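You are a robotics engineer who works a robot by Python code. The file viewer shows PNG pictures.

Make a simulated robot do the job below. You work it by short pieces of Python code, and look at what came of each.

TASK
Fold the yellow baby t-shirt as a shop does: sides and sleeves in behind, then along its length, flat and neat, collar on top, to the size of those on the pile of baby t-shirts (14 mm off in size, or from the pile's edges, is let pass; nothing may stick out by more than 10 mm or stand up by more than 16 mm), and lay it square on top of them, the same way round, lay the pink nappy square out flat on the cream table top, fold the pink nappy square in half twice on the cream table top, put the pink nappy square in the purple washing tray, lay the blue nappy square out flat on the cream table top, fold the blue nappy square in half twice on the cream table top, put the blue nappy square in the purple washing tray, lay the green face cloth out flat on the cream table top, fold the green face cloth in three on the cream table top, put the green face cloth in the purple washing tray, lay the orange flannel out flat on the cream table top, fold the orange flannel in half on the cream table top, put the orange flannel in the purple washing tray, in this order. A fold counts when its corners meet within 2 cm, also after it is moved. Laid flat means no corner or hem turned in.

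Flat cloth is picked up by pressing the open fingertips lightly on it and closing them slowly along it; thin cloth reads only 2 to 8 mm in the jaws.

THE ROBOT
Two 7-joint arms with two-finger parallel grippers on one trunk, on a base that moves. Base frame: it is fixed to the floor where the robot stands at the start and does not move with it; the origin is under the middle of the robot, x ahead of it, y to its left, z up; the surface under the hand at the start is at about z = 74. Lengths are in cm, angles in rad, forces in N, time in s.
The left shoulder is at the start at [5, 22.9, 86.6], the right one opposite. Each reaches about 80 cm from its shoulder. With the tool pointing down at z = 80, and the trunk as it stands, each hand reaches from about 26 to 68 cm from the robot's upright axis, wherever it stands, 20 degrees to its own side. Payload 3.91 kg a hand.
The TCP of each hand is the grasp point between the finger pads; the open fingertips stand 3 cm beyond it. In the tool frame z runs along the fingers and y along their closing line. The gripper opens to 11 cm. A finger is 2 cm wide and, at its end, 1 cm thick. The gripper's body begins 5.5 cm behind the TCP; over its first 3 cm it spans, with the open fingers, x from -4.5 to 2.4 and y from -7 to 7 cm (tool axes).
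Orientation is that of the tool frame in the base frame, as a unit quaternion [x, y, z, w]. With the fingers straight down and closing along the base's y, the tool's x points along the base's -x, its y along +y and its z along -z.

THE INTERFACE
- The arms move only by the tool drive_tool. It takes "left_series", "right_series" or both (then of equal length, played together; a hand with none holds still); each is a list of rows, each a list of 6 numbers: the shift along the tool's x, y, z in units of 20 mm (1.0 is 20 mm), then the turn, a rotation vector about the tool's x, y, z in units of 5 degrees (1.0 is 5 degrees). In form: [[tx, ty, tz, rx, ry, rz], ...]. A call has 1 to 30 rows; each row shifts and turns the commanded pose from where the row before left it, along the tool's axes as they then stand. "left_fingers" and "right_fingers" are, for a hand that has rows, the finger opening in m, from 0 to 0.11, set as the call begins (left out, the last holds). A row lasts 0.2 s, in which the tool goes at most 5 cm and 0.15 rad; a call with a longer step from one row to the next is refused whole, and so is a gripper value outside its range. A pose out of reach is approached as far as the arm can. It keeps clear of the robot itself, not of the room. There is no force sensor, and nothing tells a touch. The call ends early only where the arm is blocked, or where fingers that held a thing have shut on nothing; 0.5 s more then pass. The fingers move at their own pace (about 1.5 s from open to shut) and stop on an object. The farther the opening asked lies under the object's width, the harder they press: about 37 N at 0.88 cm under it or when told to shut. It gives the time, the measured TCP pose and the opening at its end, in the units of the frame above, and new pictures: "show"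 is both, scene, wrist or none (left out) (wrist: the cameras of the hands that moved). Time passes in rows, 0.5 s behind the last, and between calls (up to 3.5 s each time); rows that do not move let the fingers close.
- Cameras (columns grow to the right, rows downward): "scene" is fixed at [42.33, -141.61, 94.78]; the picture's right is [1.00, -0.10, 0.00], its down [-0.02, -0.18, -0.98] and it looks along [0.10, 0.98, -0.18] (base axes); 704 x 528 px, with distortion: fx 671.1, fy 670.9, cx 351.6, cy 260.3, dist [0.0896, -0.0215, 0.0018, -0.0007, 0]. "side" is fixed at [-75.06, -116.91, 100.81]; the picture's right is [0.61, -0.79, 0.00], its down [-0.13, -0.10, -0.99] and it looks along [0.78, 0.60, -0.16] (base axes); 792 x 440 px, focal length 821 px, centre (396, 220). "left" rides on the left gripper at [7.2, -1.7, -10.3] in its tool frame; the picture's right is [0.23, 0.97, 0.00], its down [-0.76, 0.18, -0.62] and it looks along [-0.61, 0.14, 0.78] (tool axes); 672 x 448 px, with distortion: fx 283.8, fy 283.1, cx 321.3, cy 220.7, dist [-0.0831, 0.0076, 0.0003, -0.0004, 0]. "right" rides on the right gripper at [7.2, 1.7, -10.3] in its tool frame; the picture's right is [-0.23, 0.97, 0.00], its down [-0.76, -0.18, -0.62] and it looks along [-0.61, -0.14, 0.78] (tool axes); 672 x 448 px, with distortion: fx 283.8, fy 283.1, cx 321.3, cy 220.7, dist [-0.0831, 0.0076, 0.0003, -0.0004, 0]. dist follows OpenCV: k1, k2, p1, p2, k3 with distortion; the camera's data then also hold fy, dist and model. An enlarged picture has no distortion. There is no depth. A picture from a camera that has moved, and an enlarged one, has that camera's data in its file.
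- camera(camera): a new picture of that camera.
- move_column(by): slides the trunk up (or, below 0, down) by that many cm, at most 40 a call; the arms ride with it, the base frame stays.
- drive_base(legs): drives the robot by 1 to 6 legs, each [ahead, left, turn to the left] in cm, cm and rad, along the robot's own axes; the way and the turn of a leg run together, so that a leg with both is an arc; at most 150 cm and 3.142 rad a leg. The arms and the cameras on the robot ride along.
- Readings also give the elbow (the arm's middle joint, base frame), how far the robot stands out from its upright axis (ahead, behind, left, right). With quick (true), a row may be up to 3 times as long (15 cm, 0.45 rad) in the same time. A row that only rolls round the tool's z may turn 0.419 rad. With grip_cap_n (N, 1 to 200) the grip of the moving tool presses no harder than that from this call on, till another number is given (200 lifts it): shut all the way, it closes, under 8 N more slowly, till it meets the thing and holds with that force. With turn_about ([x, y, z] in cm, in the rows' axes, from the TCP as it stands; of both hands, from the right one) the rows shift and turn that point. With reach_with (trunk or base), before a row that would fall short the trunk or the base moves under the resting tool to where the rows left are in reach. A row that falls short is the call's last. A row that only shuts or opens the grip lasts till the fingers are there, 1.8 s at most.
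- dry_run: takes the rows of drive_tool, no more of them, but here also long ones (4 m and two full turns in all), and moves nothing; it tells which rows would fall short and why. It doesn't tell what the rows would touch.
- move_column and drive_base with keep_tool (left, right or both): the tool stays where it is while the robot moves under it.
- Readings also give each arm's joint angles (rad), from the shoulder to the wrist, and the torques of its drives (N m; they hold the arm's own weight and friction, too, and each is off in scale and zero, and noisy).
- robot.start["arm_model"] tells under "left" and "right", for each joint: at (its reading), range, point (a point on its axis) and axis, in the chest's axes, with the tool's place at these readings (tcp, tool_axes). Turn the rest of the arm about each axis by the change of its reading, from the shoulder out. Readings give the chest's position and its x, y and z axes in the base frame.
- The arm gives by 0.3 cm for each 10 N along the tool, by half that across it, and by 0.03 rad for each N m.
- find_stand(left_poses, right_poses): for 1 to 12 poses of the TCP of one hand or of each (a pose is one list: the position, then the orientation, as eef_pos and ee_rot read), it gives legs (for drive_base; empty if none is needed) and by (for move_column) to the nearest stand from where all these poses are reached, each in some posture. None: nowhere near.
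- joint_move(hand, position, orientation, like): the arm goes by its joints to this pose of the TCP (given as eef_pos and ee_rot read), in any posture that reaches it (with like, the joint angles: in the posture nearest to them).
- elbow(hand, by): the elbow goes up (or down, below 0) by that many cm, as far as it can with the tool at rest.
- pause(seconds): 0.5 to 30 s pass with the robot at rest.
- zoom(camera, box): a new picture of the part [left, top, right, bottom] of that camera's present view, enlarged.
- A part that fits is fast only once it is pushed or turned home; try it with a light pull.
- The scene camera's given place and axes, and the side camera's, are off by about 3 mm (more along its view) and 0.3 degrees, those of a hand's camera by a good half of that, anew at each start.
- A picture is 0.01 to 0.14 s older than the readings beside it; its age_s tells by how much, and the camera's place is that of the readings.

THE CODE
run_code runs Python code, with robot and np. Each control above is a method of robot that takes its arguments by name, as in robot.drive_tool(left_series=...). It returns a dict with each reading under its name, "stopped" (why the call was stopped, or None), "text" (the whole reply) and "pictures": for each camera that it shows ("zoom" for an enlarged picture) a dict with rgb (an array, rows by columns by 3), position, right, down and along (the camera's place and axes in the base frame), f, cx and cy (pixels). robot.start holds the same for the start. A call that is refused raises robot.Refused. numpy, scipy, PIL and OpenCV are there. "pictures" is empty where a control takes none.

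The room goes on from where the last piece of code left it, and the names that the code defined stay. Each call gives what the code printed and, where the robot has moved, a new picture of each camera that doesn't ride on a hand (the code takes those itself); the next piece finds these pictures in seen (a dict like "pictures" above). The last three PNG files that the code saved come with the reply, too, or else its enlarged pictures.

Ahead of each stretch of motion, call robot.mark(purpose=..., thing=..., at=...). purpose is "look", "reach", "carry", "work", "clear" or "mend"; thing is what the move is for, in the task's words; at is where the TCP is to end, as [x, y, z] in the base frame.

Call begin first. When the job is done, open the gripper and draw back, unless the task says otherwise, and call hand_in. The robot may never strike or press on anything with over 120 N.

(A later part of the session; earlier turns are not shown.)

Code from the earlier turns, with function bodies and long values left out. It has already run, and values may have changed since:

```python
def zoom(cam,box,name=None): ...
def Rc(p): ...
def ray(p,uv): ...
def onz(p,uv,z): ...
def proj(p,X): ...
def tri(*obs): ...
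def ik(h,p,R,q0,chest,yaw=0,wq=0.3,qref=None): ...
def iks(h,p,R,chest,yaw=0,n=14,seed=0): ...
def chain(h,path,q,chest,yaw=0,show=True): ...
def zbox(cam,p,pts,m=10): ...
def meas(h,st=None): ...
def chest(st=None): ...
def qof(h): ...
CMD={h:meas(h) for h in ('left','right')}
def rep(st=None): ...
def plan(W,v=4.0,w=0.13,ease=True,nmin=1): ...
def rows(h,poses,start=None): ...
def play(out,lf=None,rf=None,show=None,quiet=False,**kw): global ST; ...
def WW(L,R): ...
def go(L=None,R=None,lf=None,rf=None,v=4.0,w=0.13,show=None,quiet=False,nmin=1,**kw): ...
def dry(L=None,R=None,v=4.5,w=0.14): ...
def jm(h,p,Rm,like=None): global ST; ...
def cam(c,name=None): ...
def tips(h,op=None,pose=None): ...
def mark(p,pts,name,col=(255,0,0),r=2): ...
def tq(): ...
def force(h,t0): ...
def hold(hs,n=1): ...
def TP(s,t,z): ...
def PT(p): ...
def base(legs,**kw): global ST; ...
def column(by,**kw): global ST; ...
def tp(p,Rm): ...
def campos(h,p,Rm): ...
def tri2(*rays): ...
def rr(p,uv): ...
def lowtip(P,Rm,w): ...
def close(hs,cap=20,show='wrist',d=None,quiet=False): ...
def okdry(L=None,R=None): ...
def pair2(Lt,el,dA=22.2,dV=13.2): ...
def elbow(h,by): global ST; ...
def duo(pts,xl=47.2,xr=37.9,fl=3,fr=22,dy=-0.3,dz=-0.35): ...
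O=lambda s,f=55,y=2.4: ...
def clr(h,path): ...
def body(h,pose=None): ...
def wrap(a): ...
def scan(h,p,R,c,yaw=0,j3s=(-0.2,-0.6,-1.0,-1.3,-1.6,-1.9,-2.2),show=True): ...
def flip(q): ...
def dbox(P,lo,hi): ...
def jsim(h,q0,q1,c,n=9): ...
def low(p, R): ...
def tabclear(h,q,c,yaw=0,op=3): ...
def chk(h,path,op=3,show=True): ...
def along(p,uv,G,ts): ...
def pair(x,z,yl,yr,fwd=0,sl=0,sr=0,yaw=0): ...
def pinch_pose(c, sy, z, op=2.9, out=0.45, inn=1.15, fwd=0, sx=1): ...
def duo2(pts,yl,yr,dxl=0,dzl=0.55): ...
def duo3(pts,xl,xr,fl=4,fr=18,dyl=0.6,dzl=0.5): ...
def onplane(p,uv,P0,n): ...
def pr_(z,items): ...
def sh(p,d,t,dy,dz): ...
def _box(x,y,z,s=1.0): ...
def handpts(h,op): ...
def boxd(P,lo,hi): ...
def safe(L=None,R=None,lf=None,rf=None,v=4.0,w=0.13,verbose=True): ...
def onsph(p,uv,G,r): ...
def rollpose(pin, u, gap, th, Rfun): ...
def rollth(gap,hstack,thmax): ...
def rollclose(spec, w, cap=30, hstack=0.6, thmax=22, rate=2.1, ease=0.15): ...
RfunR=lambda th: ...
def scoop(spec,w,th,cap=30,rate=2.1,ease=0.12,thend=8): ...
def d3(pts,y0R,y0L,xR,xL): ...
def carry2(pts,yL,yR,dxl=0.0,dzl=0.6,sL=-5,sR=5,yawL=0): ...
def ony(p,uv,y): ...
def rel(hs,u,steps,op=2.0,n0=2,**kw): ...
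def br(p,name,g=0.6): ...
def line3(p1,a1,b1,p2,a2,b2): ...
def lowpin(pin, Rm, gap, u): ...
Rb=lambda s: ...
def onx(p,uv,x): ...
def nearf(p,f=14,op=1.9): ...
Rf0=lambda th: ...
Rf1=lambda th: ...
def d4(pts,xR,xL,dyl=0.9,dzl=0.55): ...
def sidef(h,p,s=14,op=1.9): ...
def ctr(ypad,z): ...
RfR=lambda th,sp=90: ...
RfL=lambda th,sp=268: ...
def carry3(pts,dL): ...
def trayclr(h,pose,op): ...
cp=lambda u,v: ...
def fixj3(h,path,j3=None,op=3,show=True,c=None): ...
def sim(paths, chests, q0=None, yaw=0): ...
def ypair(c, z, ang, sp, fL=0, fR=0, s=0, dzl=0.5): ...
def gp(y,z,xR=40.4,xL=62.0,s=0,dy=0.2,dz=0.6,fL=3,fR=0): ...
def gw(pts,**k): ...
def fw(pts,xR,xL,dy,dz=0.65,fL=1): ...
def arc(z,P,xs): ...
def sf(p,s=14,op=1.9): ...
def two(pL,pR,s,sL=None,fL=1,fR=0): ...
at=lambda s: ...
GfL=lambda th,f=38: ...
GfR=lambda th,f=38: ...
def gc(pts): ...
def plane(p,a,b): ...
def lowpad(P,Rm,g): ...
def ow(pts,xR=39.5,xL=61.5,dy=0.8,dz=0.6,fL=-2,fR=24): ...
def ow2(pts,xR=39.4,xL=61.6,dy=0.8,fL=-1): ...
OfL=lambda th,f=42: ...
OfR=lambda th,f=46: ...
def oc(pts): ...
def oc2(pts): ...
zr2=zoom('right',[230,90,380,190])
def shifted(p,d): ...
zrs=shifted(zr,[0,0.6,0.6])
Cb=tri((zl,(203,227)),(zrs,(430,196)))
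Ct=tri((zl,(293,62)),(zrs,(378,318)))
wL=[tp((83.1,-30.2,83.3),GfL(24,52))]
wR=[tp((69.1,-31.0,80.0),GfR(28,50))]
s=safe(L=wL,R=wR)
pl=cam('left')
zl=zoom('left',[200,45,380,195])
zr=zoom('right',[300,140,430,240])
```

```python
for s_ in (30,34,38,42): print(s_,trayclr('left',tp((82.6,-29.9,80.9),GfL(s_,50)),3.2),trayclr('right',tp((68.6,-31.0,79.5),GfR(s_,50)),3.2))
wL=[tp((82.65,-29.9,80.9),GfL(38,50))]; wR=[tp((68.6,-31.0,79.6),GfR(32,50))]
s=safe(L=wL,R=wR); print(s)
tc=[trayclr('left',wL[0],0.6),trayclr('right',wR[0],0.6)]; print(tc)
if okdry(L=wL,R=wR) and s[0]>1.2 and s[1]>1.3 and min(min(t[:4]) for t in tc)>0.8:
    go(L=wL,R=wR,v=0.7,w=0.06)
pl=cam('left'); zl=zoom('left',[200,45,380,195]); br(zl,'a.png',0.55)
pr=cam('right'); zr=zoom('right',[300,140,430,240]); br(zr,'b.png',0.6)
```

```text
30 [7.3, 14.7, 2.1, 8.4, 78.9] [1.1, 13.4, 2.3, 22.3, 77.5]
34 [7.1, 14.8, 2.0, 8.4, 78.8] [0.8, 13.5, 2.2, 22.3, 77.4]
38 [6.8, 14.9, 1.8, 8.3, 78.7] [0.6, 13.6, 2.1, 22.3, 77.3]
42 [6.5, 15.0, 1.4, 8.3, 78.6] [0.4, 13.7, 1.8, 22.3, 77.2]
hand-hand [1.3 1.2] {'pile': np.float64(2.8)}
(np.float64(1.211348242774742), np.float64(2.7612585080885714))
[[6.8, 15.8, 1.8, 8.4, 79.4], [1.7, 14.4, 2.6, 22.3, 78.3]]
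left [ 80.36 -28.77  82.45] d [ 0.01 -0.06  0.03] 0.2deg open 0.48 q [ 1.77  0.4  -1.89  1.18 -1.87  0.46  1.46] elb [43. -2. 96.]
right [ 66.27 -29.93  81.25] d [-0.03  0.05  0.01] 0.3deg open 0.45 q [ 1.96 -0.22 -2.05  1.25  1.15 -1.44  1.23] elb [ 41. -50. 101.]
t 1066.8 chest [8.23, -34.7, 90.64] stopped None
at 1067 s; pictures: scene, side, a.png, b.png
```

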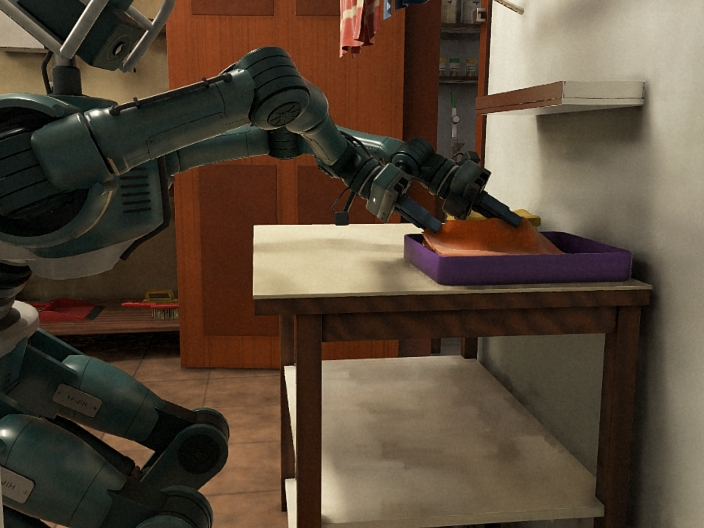

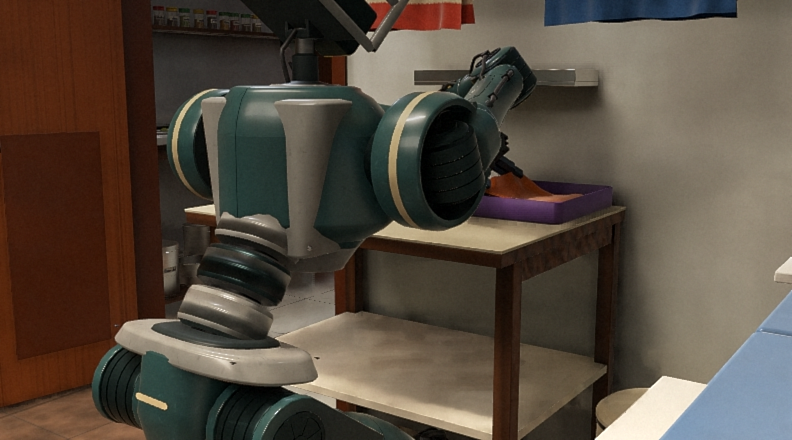

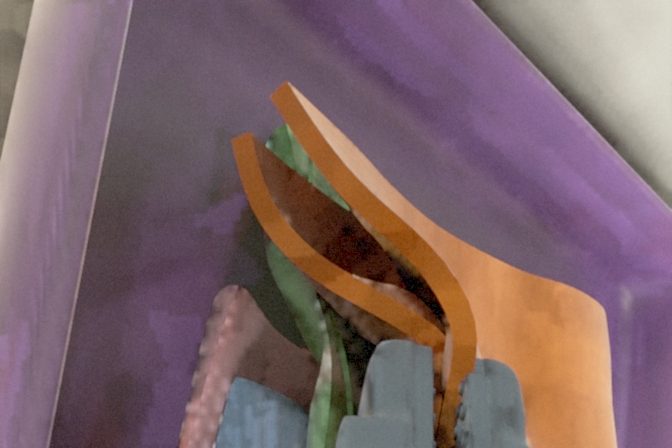

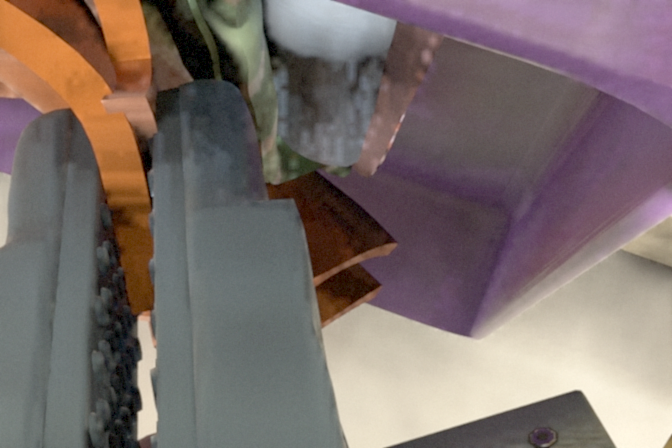

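```python
offs=[(0,0,.3),(0,.25,.5),(0,.9,.8),(0,1.8,1.3),(-0.2,2.7,2.0),(-1.0,3.3,3.2),(-2.2,3.6,4.3),(-3.0,3.6,4.9)]
Ls=[(CMD['left'][0]+o,CMD['left'][1]) for o in offs]; Rs=[(CMD['right'][0]+o,CMD['right'][1]) for o in offs]
print(safe(Ls,Rs,3.2,3.2))
for l,r in zip(Ls,Rs): print(trayclr('left',l,3.2),trayclr('right',r,3.2))
print(okdry(Ls,Rs))
pl=cam('left'); pr=cam('right'); ps=cam('scene')
br(pl,'a.png',0.7); br(pr,'b.png',0.7)
z=zoom('scene',zbox('scene',ps,[[55,-50,74],[100,-50,74],[55,-20,95],[100,-20,95]]),'c.png')
```

```text
hand-hand [1.2 1.2] {'pile': np.float64(2.2)}
(np.float64(1.211348242774731), np.float64(2.234643377480089))
[7.1, 15.0, 2.0, 8.3, 79.0] [1.4, 13.5, 2.4, 22.3, 77.9]
[7.2, 15.3, 2.1, 8.4, 79.2] [1.6, 13.8, 2.4, 22.3, 78.1]
[7.5, 16.0, 1.8, 8.4, 79.5] [1.8, 14.5, 1.9, 22.3, 78.4]
[8.0, 17.0, 1.5, 8.6, 80.0] [2.1, 15.5, 1.6, 22.3, 78.9]
[8.6, 18.0, 2.0, 9.0, 80.7] [2.4, 16.5, 1.1, 22.6, 79.6]
[9.1, 19.0, 3.2, 10.2, 81.9] [3.0, 17.4, 2.1, 23.5, 80.8]
[9.3, 19.7, 4.3, 11.8, 83.0] [3.3, 18.0, 3.2, 24.9, 81.9]
[9.4, 19.9, 4.9, 12.8, 83.6] [3.8, 18.2, 3.8, 25.8, 82.5]
True
at 1067 s; pictures: scene, side, a.png, b.png, c.png
```

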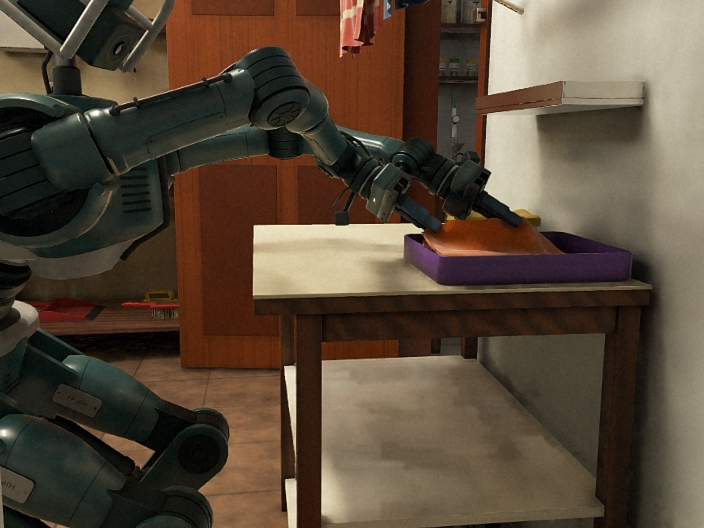

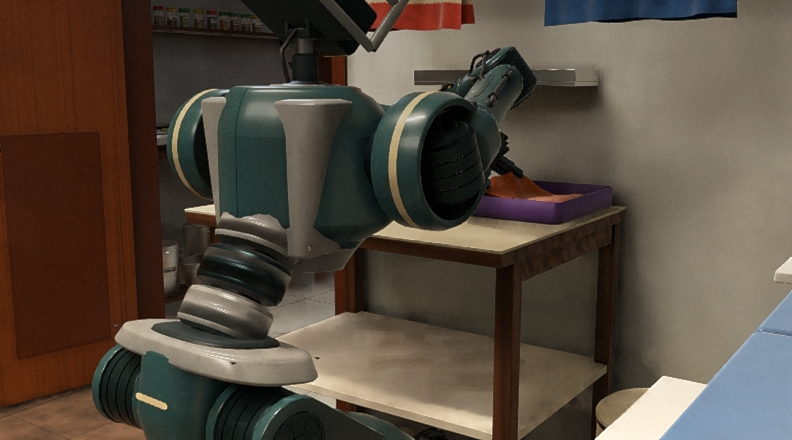

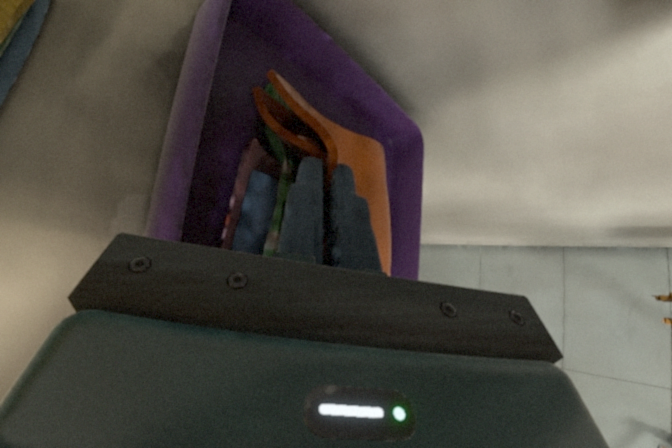

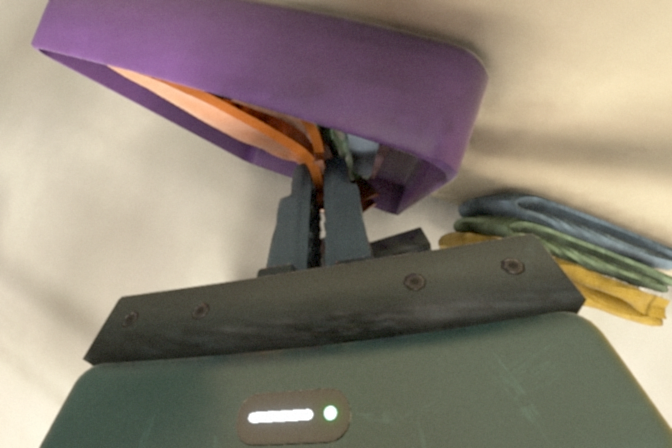

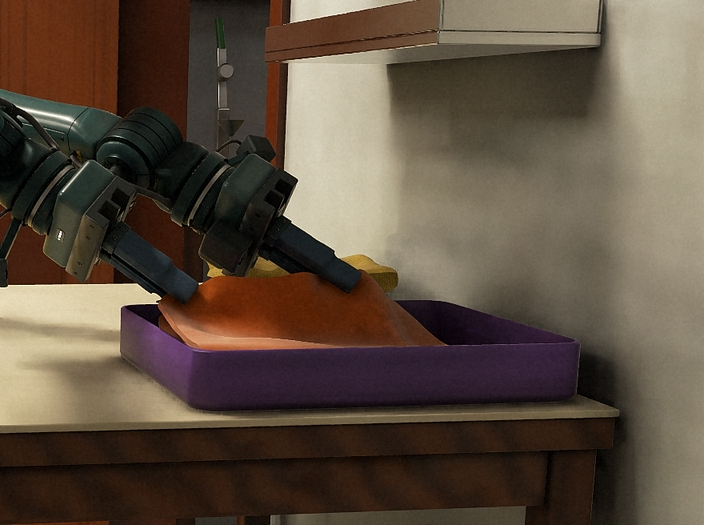

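```python
robot.mark(purpose='clear',thing='orange flannel',at=list(map(float,Ls[-1][0].round(1))))
play({'left':Ls,'right':Rs},lf=3.2,rf=3.2,grip_cap_n=200)
pl=cam('left'); pr=cam('right'); ps=cam('scene')
br(pl,'a.png',0.7); br(pr,'b.png',0.7)
z=zoom('scene',zbox('scene',ps,[[55,-50,74],[100,-50,74],[55,-20,95],[100,-20,95]]),'c.png')
```

```text
left [ 77.34 -25.11  87.37] d [-0.01  0.    0.05] 0.2deg open 3.16 q [ 1.9   0.55 -1.89  1.37 -1.82  0.53  1.43] elb [40.  2. 99.]
right [ 63.27 -26.38  86.14] d [-0.03 -0.    0.  ] 0.2deg open 3.16 q [ 2.05 -0.29 -1.96  1.21  1.23 -1.53  1.19] elb [ 39. -48. 103.]
t 1069.0 chest [8.23, -34.7, 90.62] stopped None
at 1069 s; pictures: scene, side, a.png, b.png, c.png
```

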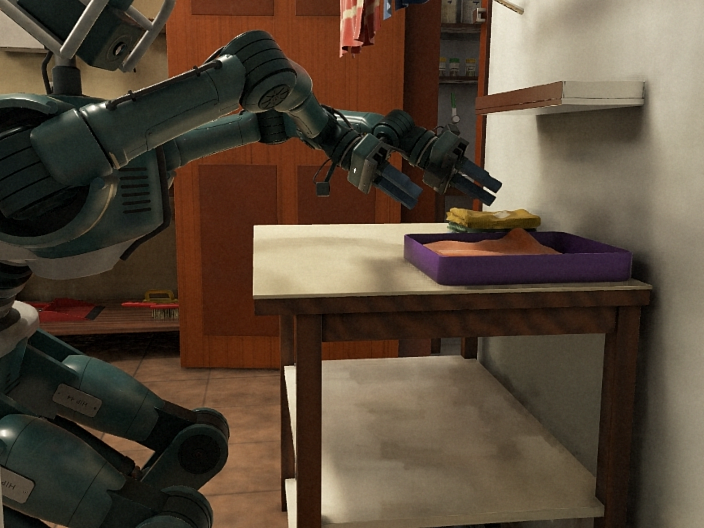

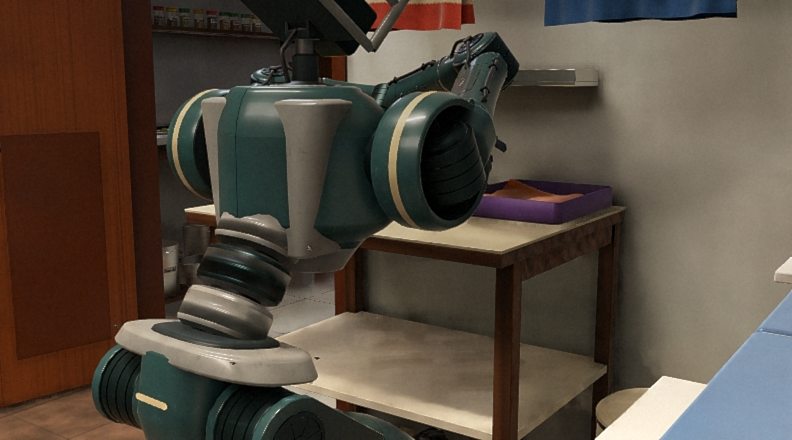

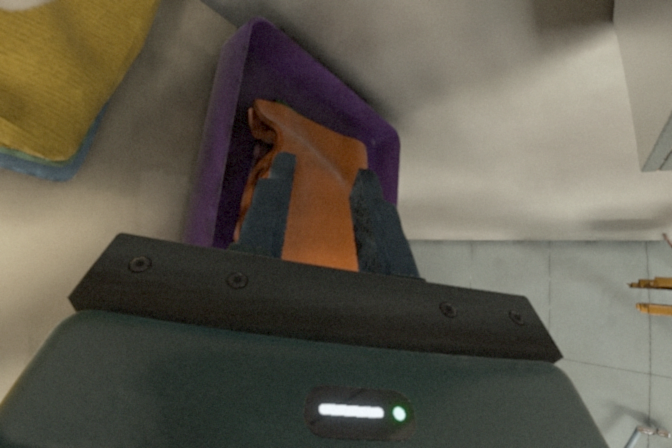

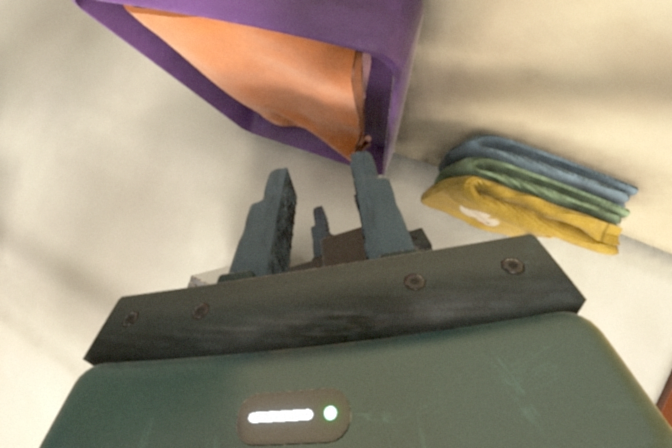

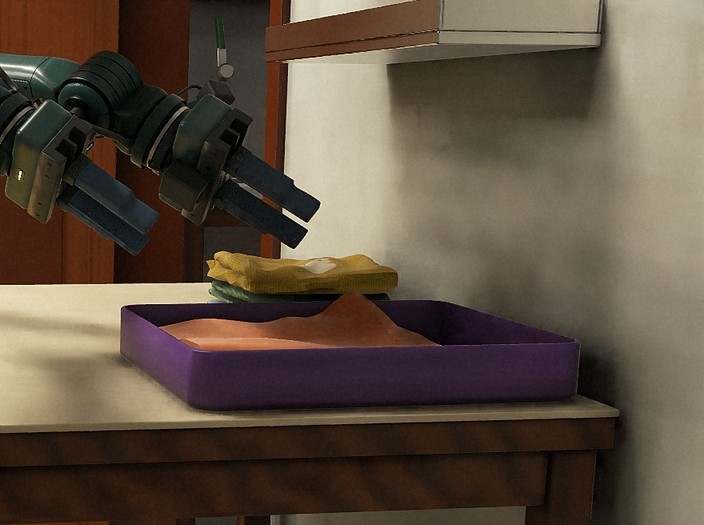

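```python
zl=zoom('left',[210,70,345,200]); br(zl,'a.png',0.55)
zr=zoom('right',[300,30,410,170]); br(zr,'b.png',0.6)
zs=zoom('scene',[470,215,580,270]); br(zs,'c.png',0.6)
print(zl['rgb'].shape,zr['rgb'].shape,zs['rgb'].shape)
```

```text
(448, 672, 3) (448, 672, 3) (525, 704, 3)
at 1069 s; pictures: a.png, b.png, c.png
```

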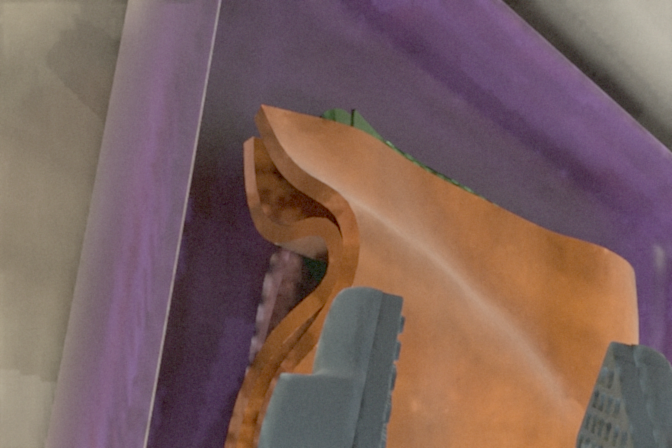

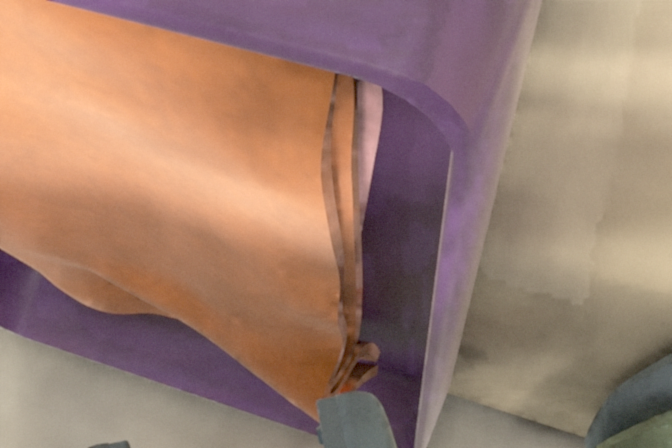

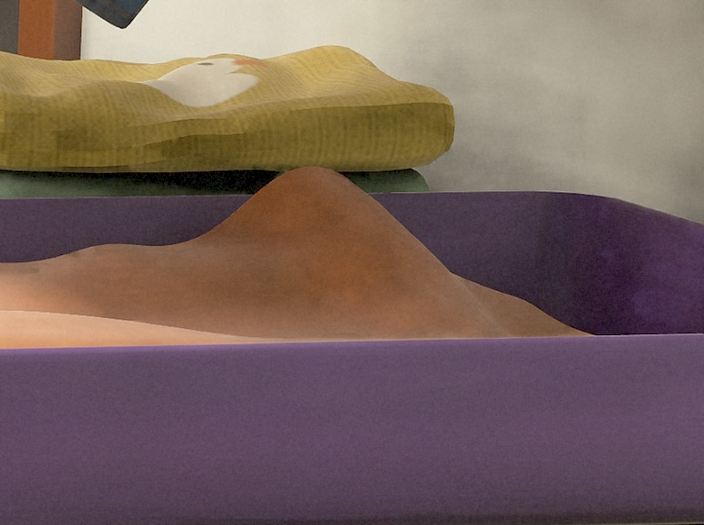

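```python
zr2=zoom('right',[345,120,385,160]); br(zr2,'a.png',0.5)
zl2=zoom('left',[238,88,288,160]); br(zl2,'b.png',0.5)
for z_ in (76,77,78):
    print(z_, onz(zl,[262,105],z_).round(1), onz(zl,[247,142],z_).round(1))
print(zl['position'],zr['position'])
print('hump', [ (y, (lambda d,o:(o+d*((y-o[1])/d[1])).round(1))(ray(zs,[315,168])[0],np.array(zs['position']))) for y in (-30,-29)])
```

```text
76 [ 88.4 -26.6  76. ] [ 87.3 -26.5  76. ]
77 [ 87.7 -26.1  77. ] [ 86.6 -26.   77. ]
78 [ 87.  -25.6  78. ] [ 85.9 -25.4  78. ]
[ 74.05 -16.27  95.9 ] [ 50.72 -24.5   86.16]
hump [(-30, array([ 82.2, -30. ,  79.8])), (-29, array([ 82.6, -29. ,  79.7]))]
at 1069 s; pictures: a.png, b.png
```

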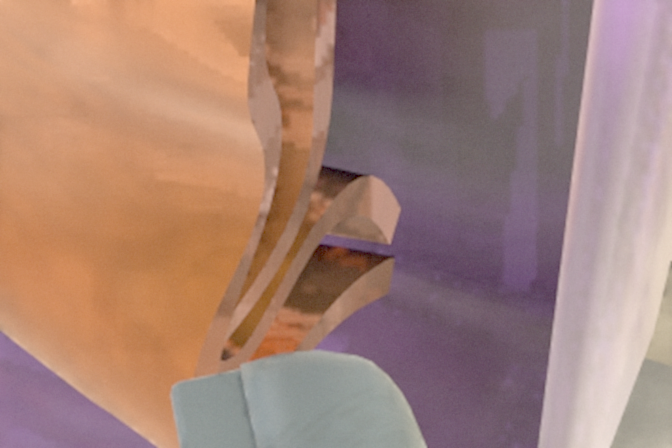

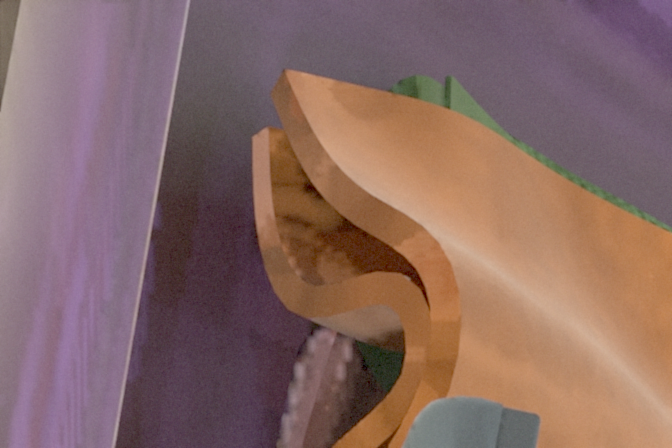

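```python
A,ea=tri((shifted(zl2,np.array([0,-0.85,-0.6])),[280,80]),(zr2,[391,275]))
B,eb=tri((shifted(zl2,np.array([0,-0.85,-0.6])),[260,133]),(zr2,[394,228]))
print(A,ea,B,eb,np.linalg.norm(A-B))
for uv in ([330,78],[355,78]): print([onz(zr,uv,z_).round(1) for z_ in (76,77,78)])
```

```text
[ 87.86 -27.29  76.02] [0.13, 0.13] [ 87.22 -27.39  75.65] [0.15, 0.15] 0.7459892760623265
[array([ 68.4, -29. ,  76. ]), array([ 66.6, -28.6,  77. ]), array([ 64.9, -28.1,  78. ])]
[array([ 68.1, -28.5,  76. ]), array([ 66.4, -28.1,  77. ]), array([ 64.7, -27.7,  78. ])]
at 1069 s; pictures: none, as the robot has not moved
```

```python
L1=[(CMD['left'][0]+np.array([-8,3,2.5]),CMD['left'][1]),(np.array([58,-17,91.]),GfL(34,46))]
R1=[(CMD['right'][0]+np.array([-9,-1,2.0]),GfR(28,46)),(np.array([46,-32,90.]),GfR(20,38))]
print(safe(L1,R1,8,8)); print(okdry(L1,R1))
print(np.round([j['range'] for j in robot.start['arm_model']['right']['joints']],2) if 'joints' in robot.start['arm_model']['right'] else robot.start['arm_model']['right'].keys())
```

```text
hand-hand [1.6 2.4 2.6 3.2 3.9 4.  4.4] {'washing1': np.float64(5.3), 'pile': np.float64(3.9)}
(np.float64(1.6356412587663078), np.float64(3.855597504129472))
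True
dict_keys(['at', 'range', 'point', 'axis', 'slides', 'tcp', 'tool_axes'])
at 1069 s; pictures: scene, side
```

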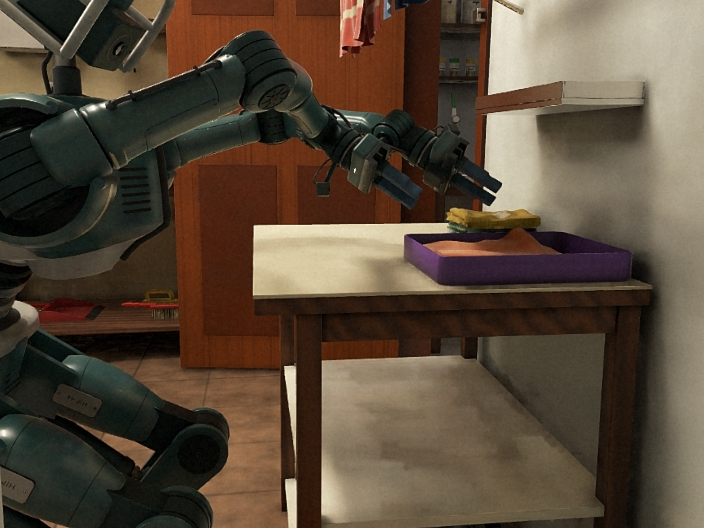

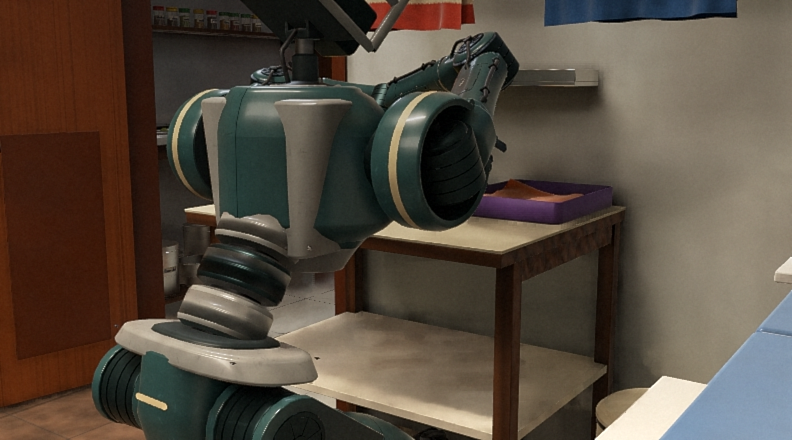

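```python
L1=[(CMD['left'][0]+np.array([-8,3.5,2.3]),CMD['left'][1]),(np.array([58,-16,90.]),GfL(34,46))]
R1=[(CMD['right'][0]+np.array([-10,-1.5,1.5]),GfR(28,46)),(np.array([46,-33,89.]),GfR(20,38))]
s=safe(L1,R1,8,8); ok=okdry(L1,R1); print(s,ok)
if ok and s[0]>1.2 and s[1]>2.5:
    robot.mark(purpose='clear',thing='orange flannel',at=[58,-16,90])
    go(L1,R1,lf=8,rf=8,v=3.0)
    pl=cam('left'); pr=cam('right')
    br(pl,'a.png',0.7); br(pr,'b.png',0.7)
    zl3=zoom('left',zbox('left',pl,[[63,-25,77],[70,-25,77],[63,-33,77],[70,-33,77]],6)); br(zl3,'c.png',0.6)
```

```text
hand-hand [2.  3.2 3.8 4.5 5.1 5.4 5.8] {'washing1': np.float64(5.7), 'pile': np.float64(3.7)}
(np.float64(1.9547183186052126), np.float64(3.6896846326623893)) True
left [ 57.99 -16.08  90.02] d [-0.01 -0.08  0.02] 0.1deg open 7.98 q [ 2.2   1.15 -1.92  2.15 -1.8   0.82  1.47] elb [26. 15. 99.]
right [ 45.99 -33.06  89.01] d [-0.01 -0.06  0.01] 0.4deg open 7.98 q [ 2.26  0.03 -1.69  1.9   1.59 -1.71  1.64] elb [ 37. -57. 110.]
t 1071.3 chest [8.24, -34.7, 90.77] stopped None
at 1071 s; pictures: scene, side, a.png, b.png, c.png
```

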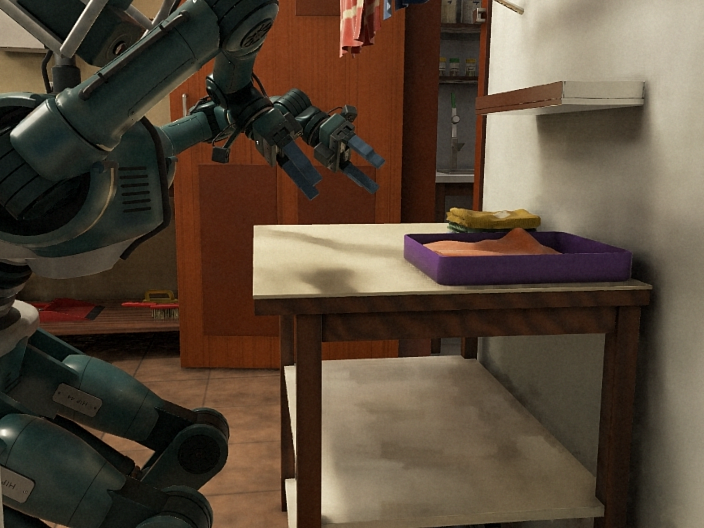

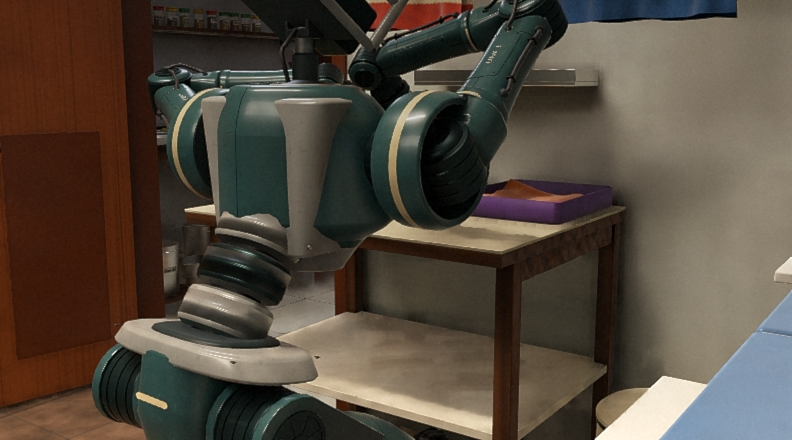

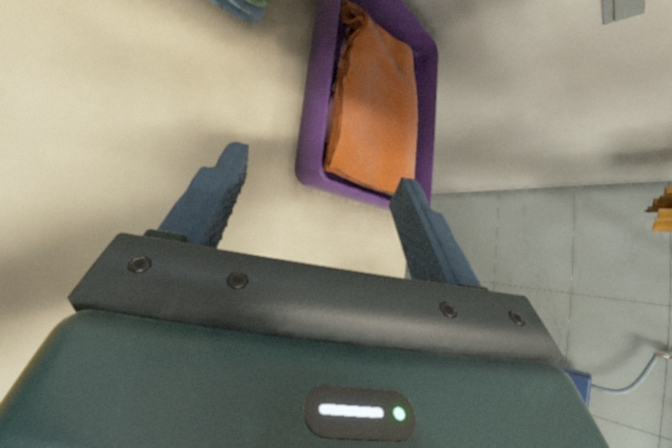

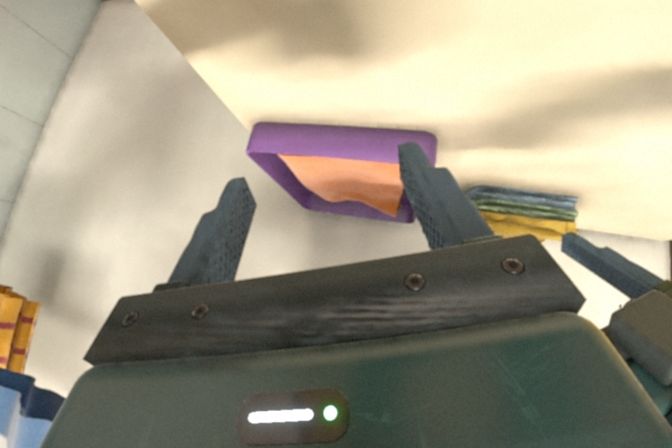

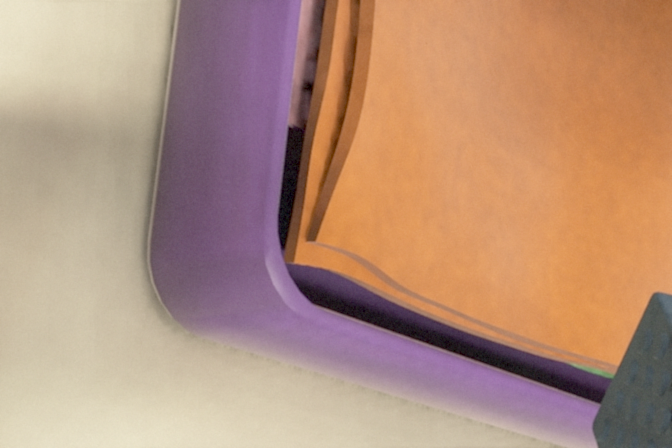

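```python
a=onz(zl3,[310,241],77.2); b=onz(zl3,[287,263],76.8); print(a.round(1),b.round(1),np.linalg.norm(a-b).round(2))
z1=zoom('scene',[430,195,560,245]); br(z1,'a.png',0.7)
z2=zoom('right',[455,170,590,250]); br(z2,'b.png',0.8)
z3=zoom('left',[290,0,450,215]); br(z3,'c.png',0.7)
```

```text
[ 65.9 -27.5  77.2] [ 65.3 -27.3  76.8] 0.73
at 1071 s; pictures: a.png, b.png, c.png
```

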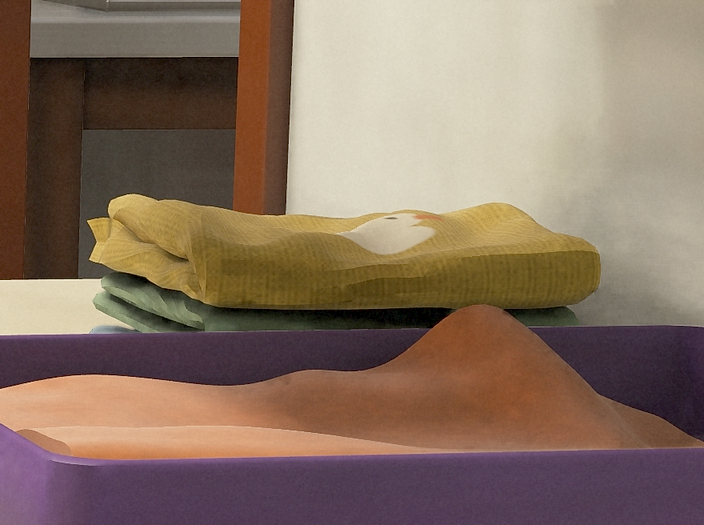

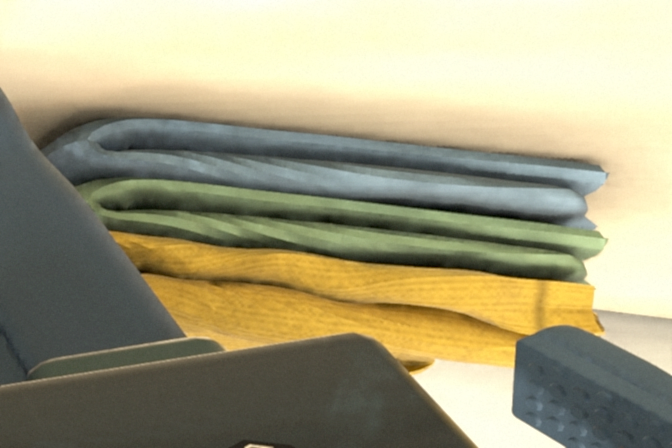

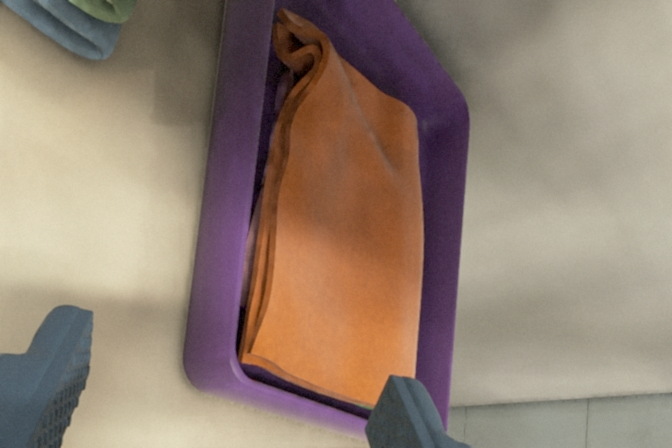

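Request:
hand_in()

```text
Handed in.
```

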